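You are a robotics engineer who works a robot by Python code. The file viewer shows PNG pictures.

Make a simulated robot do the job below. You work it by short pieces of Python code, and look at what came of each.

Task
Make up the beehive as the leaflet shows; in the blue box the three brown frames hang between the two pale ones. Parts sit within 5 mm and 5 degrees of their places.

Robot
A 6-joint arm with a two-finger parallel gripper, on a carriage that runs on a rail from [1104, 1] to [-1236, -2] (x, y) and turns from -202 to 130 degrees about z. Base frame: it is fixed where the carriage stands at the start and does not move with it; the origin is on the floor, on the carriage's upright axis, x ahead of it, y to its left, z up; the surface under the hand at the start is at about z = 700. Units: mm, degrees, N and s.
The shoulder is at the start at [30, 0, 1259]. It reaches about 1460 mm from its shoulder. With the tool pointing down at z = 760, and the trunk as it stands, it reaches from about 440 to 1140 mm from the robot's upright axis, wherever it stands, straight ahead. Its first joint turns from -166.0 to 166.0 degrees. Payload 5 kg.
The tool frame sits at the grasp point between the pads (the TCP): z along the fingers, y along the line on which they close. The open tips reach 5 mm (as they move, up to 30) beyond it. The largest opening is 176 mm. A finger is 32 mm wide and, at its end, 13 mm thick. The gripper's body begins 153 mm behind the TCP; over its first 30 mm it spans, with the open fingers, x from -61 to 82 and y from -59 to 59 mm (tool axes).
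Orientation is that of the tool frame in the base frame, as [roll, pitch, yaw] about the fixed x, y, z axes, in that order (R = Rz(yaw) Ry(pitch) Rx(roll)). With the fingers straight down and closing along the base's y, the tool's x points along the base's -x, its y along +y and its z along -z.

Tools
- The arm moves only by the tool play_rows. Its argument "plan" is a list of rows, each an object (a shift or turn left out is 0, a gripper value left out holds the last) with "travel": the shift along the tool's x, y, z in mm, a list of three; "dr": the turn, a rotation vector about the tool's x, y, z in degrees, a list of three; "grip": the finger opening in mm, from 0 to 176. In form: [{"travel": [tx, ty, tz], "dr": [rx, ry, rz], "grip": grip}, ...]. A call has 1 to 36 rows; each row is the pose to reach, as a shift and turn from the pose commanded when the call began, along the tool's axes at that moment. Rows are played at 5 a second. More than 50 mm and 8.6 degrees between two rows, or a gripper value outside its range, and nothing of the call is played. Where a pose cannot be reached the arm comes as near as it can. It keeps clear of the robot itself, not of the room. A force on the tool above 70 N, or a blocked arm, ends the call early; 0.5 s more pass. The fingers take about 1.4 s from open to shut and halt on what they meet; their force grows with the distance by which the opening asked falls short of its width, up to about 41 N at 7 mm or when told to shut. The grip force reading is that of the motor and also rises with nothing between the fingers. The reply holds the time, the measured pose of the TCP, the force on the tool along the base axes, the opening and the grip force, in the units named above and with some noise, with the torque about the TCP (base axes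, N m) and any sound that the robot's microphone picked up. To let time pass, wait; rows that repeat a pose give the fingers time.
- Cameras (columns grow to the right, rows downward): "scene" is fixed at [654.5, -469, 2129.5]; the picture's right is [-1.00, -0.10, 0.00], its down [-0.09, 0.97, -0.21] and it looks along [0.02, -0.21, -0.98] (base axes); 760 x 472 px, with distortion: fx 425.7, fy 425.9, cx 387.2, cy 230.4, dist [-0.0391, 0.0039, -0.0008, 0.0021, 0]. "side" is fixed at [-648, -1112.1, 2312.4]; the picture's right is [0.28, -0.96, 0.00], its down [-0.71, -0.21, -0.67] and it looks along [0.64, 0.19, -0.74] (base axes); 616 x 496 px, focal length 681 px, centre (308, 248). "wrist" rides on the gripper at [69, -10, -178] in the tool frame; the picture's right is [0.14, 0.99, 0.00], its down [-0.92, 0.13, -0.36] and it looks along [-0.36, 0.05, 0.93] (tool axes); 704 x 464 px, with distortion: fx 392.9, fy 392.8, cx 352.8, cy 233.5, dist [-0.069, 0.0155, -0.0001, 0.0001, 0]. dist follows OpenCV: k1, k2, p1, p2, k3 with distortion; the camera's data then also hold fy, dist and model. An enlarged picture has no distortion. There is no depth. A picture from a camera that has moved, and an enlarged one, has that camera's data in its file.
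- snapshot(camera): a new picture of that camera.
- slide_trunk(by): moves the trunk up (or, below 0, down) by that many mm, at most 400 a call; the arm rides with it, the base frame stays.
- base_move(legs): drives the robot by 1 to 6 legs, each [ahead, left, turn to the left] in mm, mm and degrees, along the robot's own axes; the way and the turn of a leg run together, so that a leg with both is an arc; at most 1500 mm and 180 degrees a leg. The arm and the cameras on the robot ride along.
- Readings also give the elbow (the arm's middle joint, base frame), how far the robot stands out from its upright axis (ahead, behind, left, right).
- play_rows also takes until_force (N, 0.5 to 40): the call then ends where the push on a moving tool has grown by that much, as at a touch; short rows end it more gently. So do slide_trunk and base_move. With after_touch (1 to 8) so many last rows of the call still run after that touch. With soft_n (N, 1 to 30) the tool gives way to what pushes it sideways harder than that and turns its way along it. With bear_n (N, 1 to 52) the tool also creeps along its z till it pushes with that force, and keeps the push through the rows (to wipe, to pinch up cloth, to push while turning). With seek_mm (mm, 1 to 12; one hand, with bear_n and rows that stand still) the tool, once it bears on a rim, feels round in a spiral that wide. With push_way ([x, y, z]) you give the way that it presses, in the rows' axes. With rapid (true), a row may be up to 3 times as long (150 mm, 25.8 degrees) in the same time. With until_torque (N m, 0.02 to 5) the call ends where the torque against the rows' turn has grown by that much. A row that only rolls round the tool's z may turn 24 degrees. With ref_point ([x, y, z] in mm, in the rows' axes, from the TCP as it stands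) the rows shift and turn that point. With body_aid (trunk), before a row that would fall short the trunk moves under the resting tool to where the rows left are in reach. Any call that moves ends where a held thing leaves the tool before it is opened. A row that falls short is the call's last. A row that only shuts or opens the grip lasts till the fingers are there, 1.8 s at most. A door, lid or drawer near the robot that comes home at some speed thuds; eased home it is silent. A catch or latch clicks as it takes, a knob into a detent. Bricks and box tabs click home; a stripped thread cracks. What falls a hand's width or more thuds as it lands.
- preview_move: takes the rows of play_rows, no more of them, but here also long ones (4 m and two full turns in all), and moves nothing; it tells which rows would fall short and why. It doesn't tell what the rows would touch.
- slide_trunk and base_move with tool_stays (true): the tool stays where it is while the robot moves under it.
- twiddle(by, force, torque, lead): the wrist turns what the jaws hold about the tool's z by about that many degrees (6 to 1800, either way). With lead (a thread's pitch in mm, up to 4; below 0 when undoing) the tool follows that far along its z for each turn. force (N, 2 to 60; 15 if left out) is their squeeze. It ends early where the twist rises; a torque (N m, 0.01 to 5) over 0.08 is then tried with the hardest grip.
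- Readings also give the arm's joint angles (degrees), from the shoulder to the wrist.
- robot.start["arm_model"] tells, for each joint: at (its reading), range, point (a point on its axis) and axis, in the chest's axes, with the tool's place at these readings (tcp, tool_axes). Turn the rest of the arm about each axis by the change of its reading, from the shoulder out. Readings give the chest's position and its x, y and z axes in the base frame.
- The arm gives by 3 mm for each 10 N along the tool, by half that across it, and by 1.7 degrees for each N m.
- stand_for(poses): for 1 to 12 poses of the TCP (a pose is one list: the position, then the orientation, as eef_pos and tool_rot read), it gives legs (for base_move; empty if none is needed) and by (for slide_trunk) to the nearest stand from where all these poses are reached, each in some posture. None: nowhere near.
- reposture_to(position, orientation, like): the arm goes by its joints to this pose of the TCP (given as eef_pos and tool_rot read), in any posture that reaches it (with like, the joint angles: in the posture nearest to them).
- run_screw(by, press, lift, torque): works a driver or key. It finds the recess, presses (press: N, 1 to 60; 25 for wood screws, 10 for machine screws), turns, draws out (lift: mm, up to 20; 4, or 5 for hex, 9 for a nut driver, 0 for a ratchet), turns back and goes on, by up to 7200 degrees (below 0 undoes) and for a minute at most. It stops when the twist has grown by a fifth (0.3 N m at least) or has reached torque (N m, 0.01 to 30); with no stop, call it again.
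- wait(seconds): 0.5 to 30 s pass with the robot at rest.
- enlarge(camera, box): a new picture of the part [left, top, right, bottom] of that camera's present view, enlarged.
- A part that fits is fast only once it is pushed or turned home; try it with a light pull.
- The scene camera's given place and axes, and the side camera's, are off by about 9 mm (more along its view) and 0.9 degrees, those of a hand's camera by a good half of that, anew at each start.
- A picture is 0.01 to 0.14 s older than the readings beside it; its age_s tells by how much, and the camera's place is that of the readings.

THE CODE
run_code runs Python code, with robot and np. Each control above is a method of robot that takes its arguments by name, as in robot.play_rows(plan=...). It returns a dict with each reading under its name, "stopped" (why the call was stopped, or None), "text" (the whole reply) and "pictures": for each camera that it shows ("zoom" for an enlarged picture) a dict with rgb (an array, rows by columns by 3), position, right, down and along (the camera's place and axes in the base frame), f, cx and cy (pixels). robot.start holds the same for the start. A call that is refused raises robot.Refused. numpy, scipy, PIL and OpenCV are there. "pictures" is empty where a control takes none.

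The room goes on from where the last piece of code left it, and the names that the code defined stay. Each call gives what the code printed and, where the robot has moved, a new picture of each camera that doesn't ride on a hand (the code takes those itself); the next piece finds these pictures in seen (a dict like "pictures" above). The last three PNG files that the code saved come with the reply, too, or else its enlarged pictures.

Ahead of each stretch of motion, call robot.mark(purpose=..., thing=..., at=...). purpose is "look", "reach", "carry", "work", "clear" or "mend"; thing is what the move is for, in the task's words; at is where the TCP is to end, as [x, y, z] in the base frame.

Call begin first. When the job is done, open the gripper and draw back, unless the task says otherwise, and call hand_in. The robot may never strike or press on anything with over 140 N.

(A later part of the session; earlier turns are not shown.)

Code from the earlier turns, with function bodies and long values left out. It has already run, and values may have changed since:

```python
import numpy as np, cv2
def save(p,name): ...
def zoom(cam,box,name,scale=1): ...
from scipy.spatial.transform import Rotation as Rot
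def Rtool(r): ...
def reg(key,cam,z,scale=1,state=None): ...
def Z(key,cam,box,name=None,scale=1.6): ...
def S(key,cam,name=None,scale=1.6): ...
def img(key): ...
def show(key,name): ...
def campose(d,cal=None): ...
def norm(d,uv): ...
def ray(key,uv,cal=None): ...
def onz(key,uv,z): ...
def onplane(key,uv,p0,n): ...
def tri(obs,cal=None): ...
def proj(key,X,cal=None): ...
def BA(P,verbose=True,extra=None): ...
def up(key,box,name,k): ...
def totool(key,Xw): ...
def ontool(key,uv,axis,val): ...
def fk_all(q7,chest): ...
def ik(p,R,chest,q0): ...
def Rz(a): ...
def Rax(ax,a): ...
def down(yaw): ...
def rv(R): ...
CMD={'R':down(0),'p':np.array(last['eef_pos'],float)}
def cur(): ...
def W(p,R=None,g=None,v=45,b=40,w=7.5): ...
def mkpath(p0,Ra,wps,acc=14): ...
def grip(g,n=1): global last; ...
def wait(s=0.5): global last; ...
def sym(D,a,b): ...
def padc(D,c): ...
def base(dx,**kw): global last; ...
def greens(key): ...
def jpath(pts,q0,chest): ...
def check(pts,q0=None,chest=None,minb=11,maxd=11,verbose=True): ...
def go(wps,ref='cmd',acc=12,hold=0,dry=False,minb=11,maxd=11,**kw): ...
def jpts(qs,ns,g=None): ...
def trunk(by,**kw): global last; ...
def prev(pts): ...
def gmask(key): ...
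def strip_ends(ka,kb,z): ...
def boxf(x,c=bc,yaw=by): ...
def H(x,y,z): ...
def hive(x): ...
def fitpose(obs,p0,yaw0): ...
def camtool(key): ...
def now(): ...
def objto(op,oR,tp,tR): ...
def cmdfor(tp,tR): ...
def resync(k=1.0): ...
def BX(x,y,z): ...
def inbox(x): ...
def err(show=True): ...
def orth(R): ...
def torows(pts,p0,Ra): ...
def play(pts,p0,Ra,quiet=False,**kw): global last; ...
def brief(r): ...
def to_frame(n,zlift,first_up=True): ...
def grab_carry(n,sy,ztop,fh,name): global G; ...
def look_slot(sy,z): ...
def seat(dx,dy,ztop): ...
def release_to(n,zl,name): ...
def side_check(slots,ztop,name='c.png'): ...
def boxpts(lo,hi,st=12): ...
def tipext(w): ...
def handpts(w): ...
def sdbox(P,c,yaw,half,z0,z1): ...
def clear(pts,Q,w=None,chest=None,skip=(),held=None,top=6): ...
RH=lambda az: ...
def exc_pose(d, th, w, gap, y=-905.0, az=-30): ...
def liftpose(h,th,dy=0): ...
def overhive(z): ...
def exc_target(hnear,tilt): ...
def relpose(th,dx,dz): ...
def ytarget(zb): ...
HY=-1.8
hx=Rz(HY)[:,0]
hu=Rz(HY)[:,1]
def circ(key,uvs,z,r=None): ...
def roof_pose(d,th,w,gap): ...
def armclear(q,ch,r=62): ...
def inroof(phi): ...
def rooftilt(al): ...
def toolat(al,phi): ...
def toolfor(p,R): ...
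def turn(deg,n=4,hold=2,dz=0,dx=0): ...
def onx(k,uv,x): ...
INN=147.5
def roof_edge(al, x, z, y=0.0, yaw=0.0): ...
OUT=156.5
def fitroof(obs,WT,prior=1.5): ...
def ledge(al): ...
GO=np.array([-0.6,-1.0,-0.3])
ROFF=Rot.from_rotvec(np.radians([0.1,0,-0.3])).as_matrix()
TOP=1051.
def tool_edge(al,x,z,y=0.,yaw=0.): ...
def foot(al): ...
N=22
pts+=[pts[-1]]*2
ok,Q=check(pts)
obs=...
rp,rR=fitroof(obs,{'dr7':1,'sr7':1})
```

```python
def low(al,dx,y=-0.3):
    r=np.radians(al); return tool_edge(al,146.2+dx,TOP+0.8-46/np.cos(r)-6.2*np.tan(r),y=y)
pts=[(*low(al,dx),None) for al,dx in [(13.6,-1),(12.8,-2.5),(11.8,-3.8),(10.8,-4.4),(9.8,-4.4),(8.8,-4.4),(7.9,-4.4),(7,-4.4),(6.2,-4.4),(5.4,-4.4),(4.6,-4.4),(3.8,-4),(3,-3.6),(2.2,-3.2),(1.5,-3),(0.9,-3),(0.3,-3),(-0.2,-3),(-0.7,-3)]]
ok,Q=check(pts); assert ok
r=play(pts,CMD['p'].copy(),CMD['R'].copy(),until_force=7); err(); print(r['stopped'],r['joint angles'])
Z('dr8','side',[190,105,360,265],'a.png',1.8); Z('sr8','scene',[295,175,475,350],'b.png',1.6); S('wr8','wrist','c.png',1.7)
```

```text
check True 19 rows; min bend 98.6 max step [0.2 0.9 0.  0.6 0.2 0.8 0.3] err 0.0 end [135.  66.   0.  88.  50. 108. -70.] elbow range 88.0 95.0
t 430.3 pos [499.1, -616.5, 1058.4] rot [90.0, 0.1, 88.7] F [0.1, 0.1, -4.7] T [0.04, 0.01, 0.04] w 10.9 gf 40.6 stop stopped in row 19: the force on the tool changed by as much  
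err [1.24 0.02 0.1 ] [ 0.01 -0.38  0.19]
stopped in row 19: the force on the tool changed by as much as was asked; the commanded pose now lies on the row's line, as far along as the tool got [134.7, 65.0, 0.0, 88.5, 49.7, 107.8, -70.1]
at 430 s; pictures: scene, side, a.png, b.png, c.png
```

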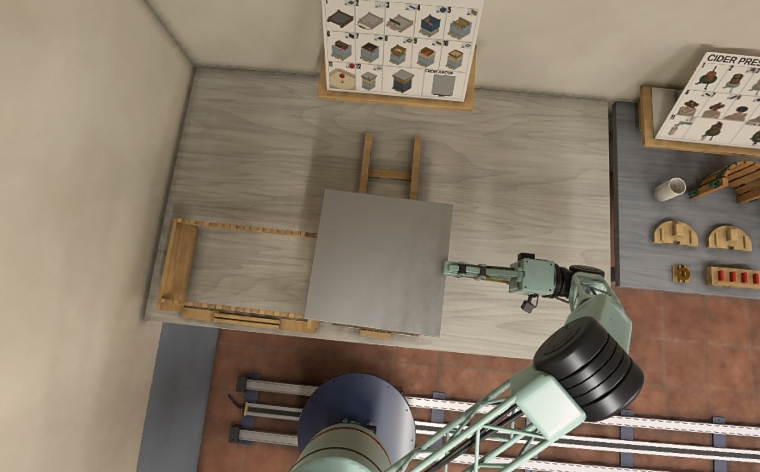

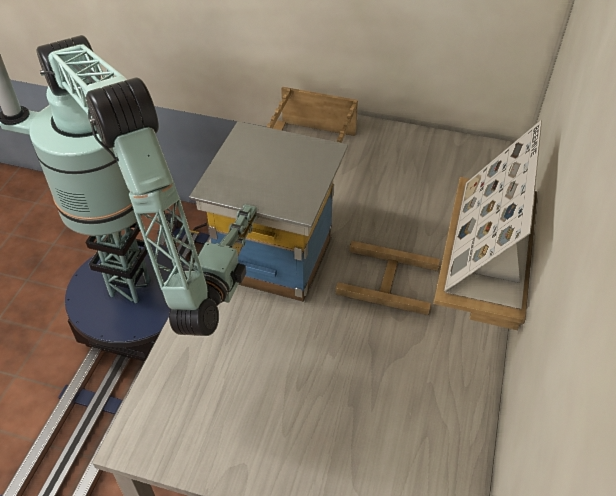

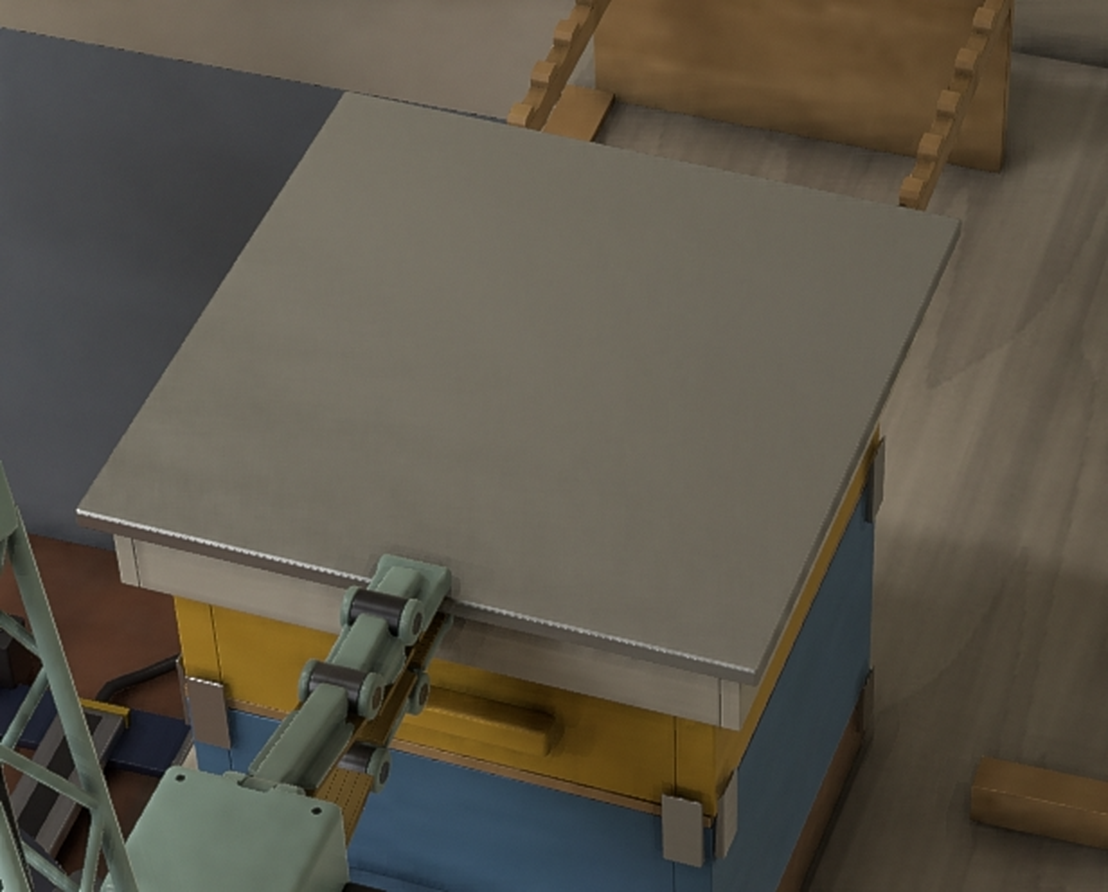

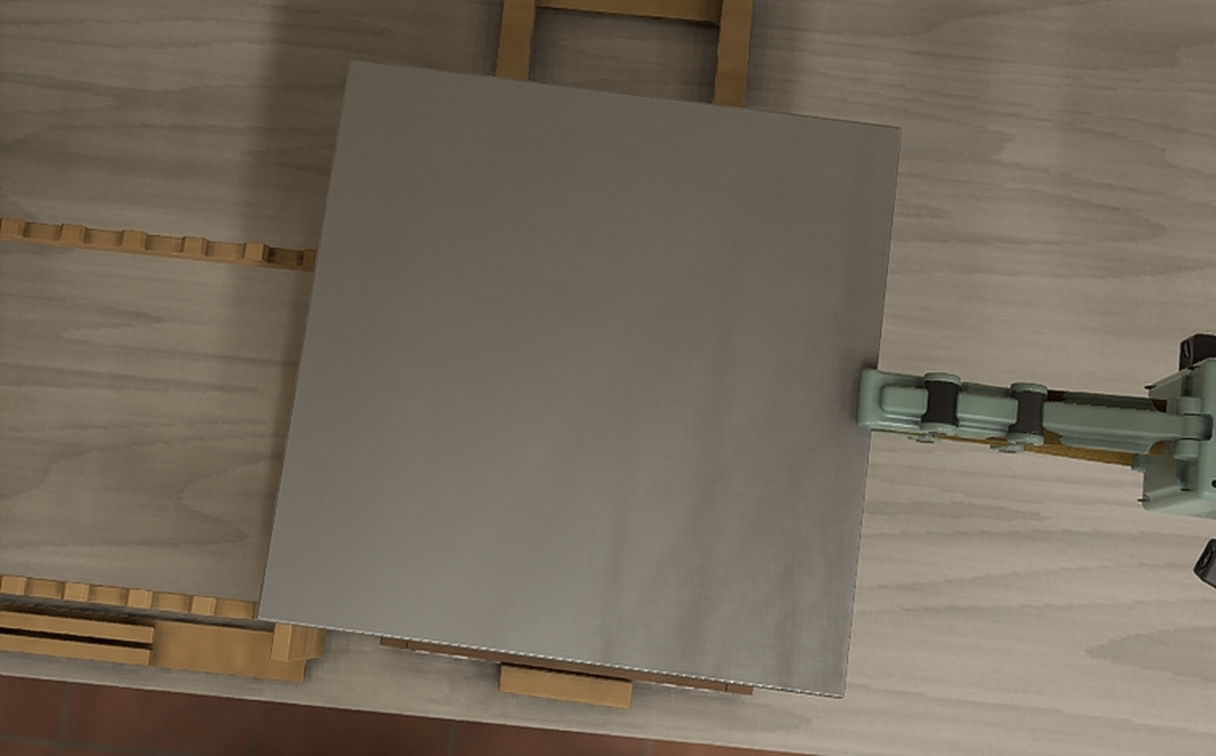

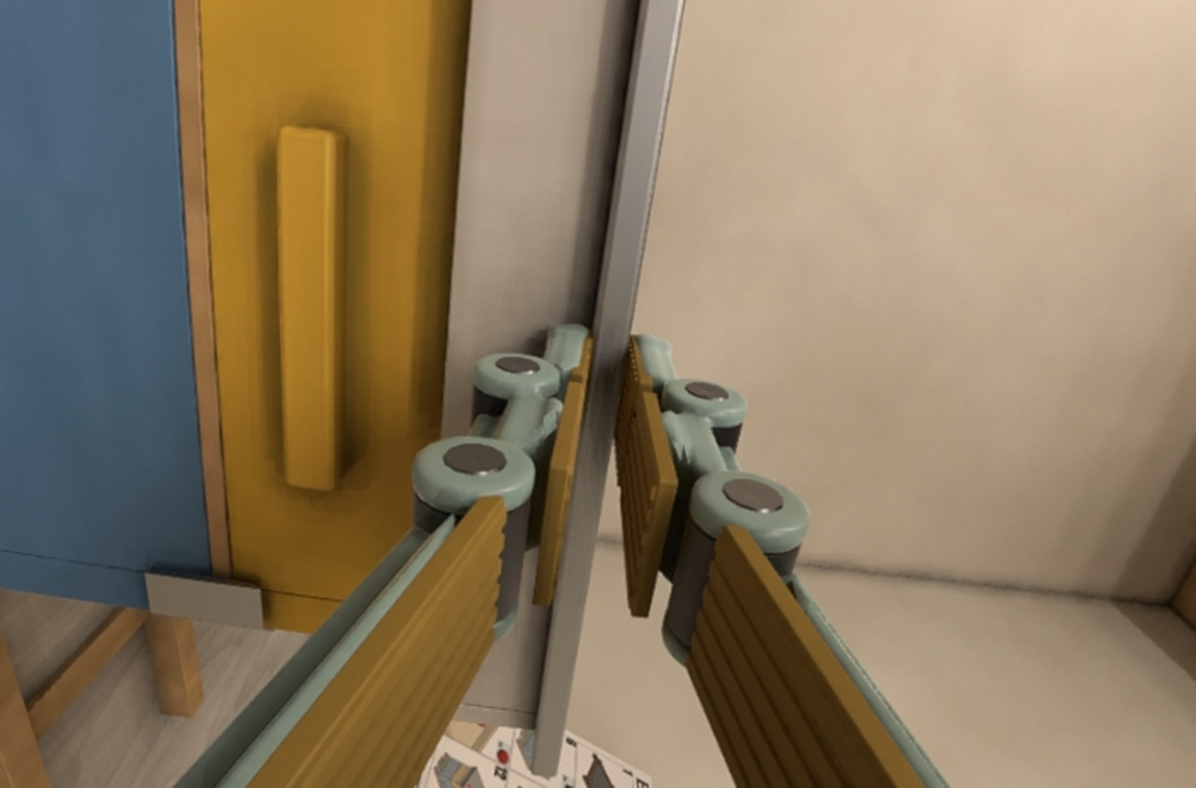

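```python
obs=[('dr8',(77,510),(-169,169,56)),('dr8',(754,672),(-169,-169,56)),('dr8',(961,220),(169,-169,56)),('dr8',(345,93),(169,169,56)),('dr8',(122,582),(-OUT,OUT,0)),('dr8',(740,731),(-OUT,-OUT,0)),
('sr8',(351,60),(169,-169,56)),('sr8',(901,127),(-169,-169,56)),('sr8',(844,698),(-169,169,56)),('sr8',(258,618),(169,169,56))]
rp,rR=fitpose(obs,BX(0,0,1006),HY); print(inbox(rp+rR@[0,0,46]),rv(Rz(-HY)@rR))
```

```text
res [0.1 2.6 1.  1.7 4.  1.5 0.5 1.8 0.3 1.7]
[  -0.15   -0.78 1053.95] [ 0.14 -0.05 -0.1 ]
at 430 s; pictures: none, as the robot has not moved
```

```python
c=CMD['p'].copy(); Rc=CMD['R'].copy(); end=c-hx*130+[0,0,50]
wp=[W(c-hx*35,Rc,g=70,v=14,b=15),W(end,Rax(hu,15)@Rc,v=30)]
pts,Q=go(wp,dry=True,acc=7); assert np.abs(Q[:,5]).max()<113 and prev(pts)
robot.mark(purpose='clear',thing='roof',at=list(end))
grip(22); go(wp,acc=7); err()
Z('dr9','side',[180,105,360,310],'a.png',1.8); Z('sr9','scene',[285,175,475,355],'b.png',1.6); S('wr9','wrist','c.png',1.7)
```

```text
check True 10 rows; min bend 107.7 max step [0.9 1.4 0.  1.9 1.6 0.8 1.7] err 0.0 end [140.  60.   0.  76.  42. 108. -62.] elbow range 76.0 88.0
every row is in reach
t 431.4 pos [499.0, -616.5, 1058.6] rot [90.0, 0.1, 88.7] F [-0.2, -0.4, 0.4] T [0.04, 0.01, 0.02] w 22.4 gf 0.1 stop  ['mean force: [-0.29, -0.12, -1.4]']
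t 433.9 pos [367.0, -612.5, 1106.3] rot [105.0, 0.2, 88.6] F [0.1, -0.8, -0.3] T [0.03, 0.02, 0.03] w 70.5 gf 0.1 stop  
err [-0.73 -0.45 -2.38] [-0.2  -0.46  0.06]
at 434 s; pictures: scene, side, a.png, b.png, c.png
```

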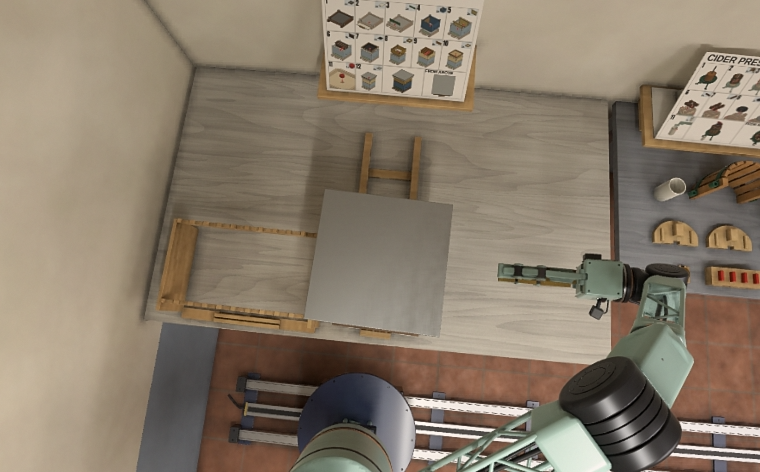

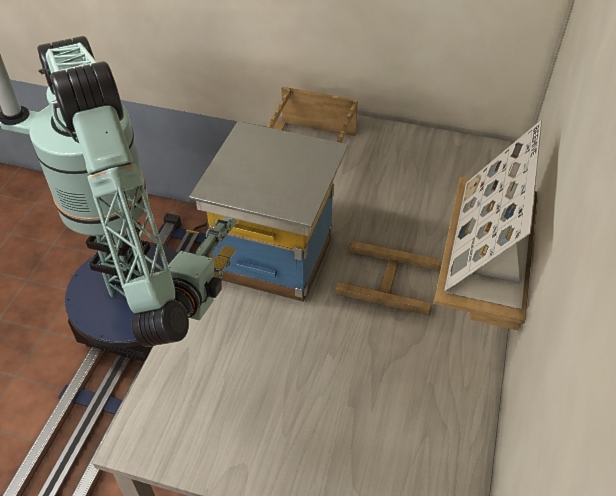

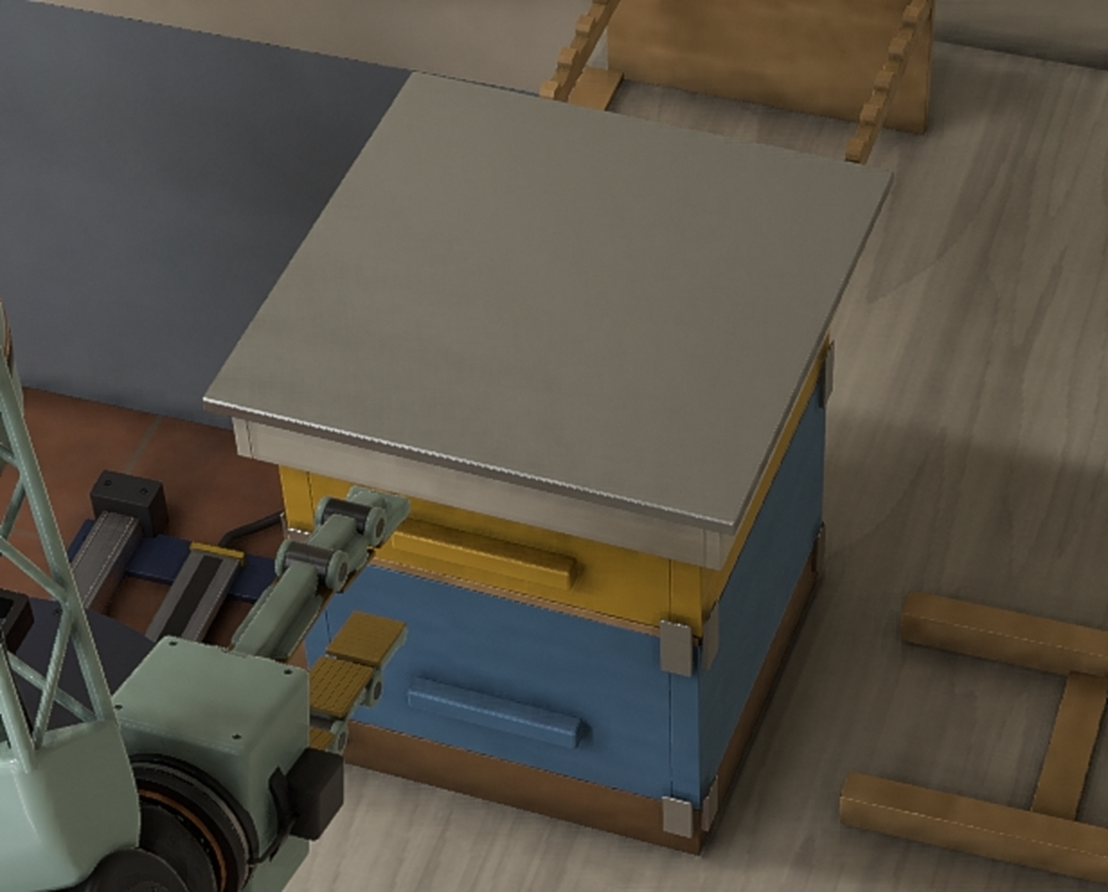

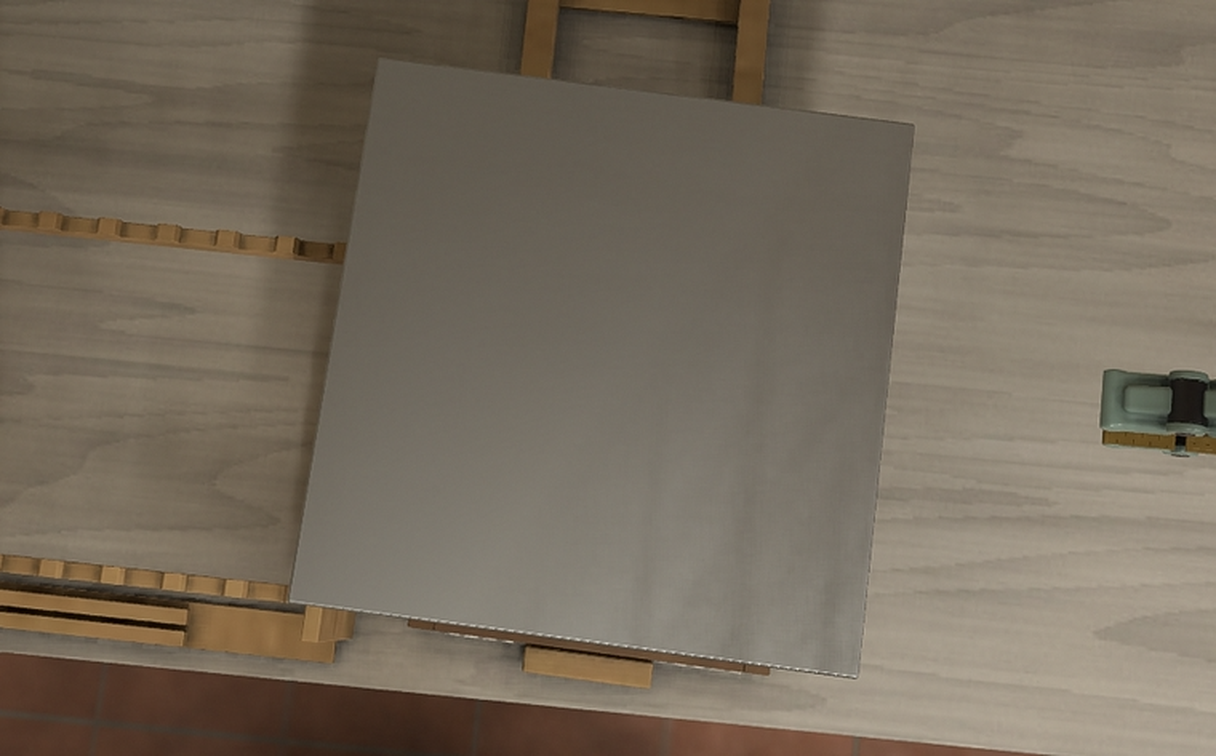

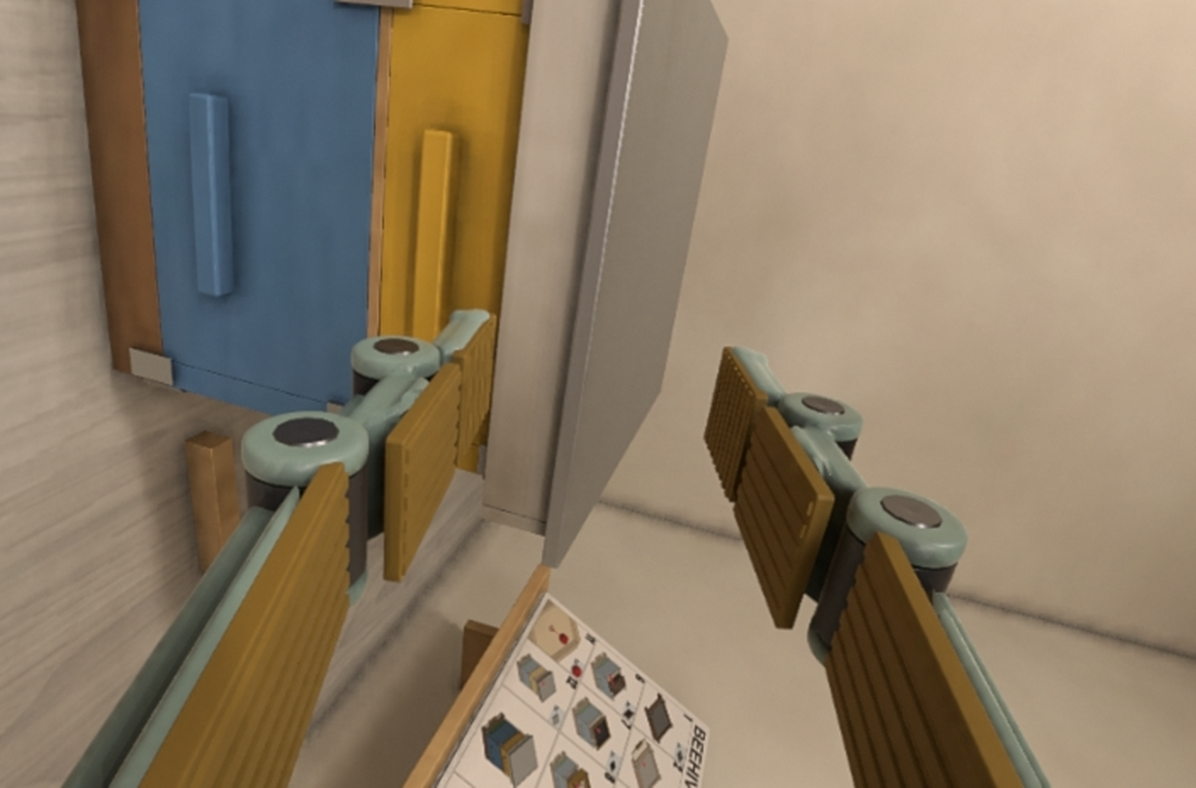

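```python
obs=[('dr9',(203,398),(-169,169,56)),('dr9',(733,525),(-169,-169,56)),('dr9',(892,171),(169,-169,56)),('dr9',(413,72),(169,169,56)),('dr9',(238,455),(-OUT,OUT,0)),('dr9',(722,571),(-OUT,-OUT,0)),
('sr9',(380,58),(169,-169,56)),('sr9',(914,124),(-169,-169,56)),('sr9',(858,679),(-169,169,56)),('sr9',(290,600),(169,169,56))]
rp,rR=fitpose(obs,BX(0,0,1006),HY); print('roof underside centre',inbox(rp+rR@[0,0,46]),rv(Rz(-HY)@rR))
print('floor corner now',inbox(onz('dr9',(700,854),701.7)),'before',inbox(onz('dp1',(640,226),701.7)))
print('tray handle now',onz('sr9',(525,646),725),onz('sr9',(653,662),725),'before',onz('sb4',(465,718),725),onz('sy4',(483,700),725),onz('sy4',(636,719),725))
Z('df','side',[190,190,330,310],'a.png',1.8); Z('sf','scene',[320,310,430,350],'b.png',1.6)
```

```text
res [0.7 1.  1.1 0.9 3.8 2.3 0.6 1.8 1.1 2.6]
roof underside centre [  -0.29   -0.74 1054.19] [ 0.12 -0.19 -0.1 ]
floor corner now [-139.82 -137.53  701.7 ] before [-142.05 -137.91  701.7 ]
tray handle now [ 741.3  -437.58  725.  ] [ 641.63 -435.1   725.  ] before [ 740.33 -439.67  725.  ] [ 740.79 -438.01  725.  ] [ 641.71 -435.62  725.  ]
at 434 s; pictures: a.png, b.png
```

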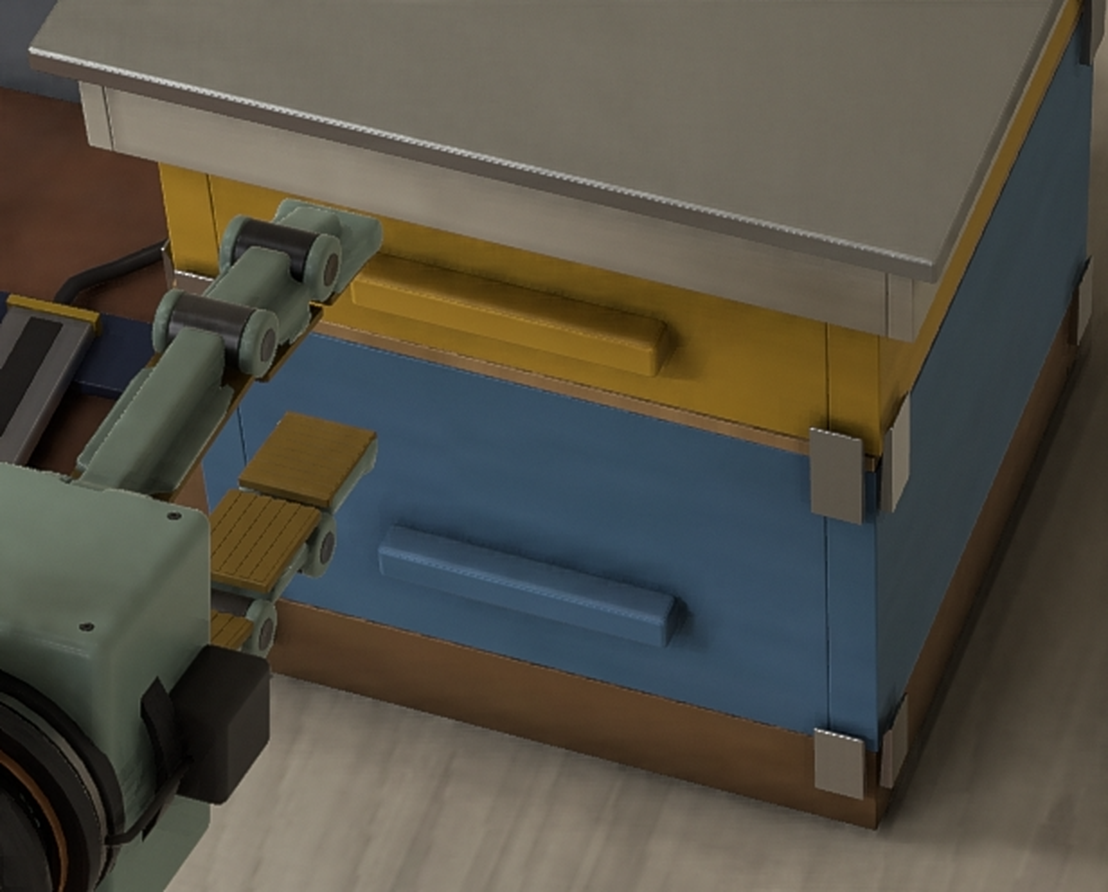

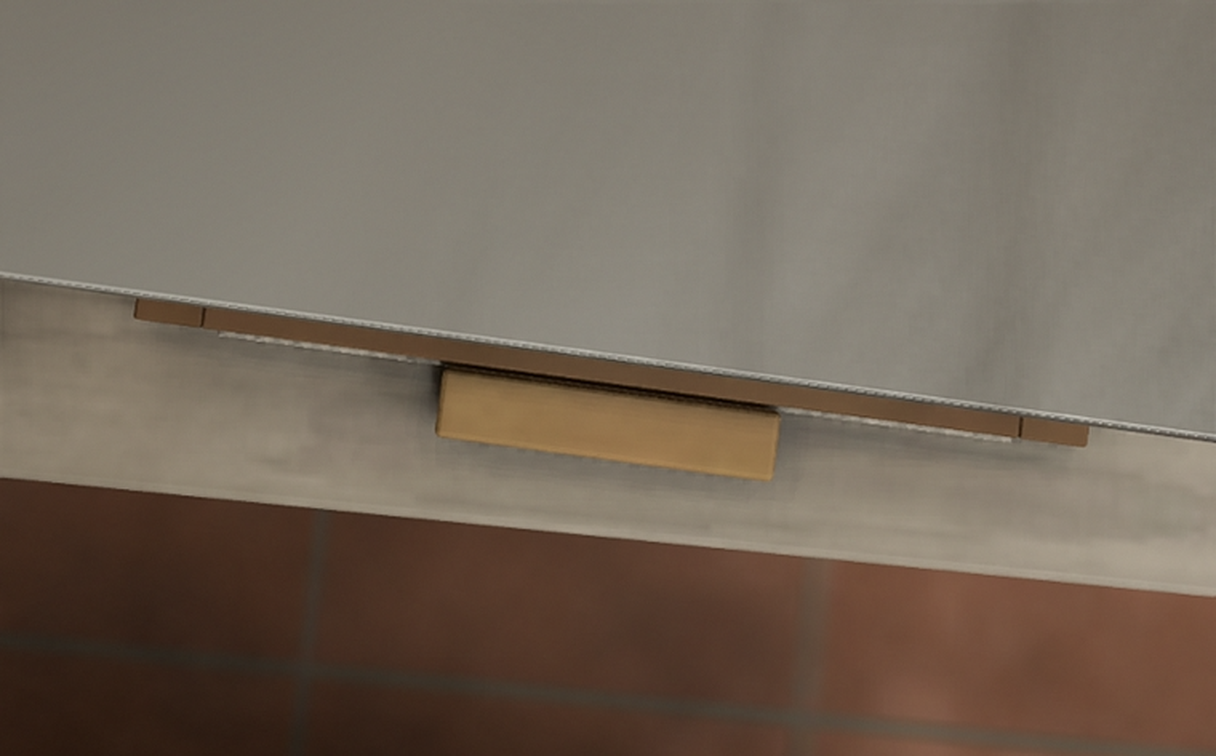

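Request:
hand_in()

```text
Handed in.
```

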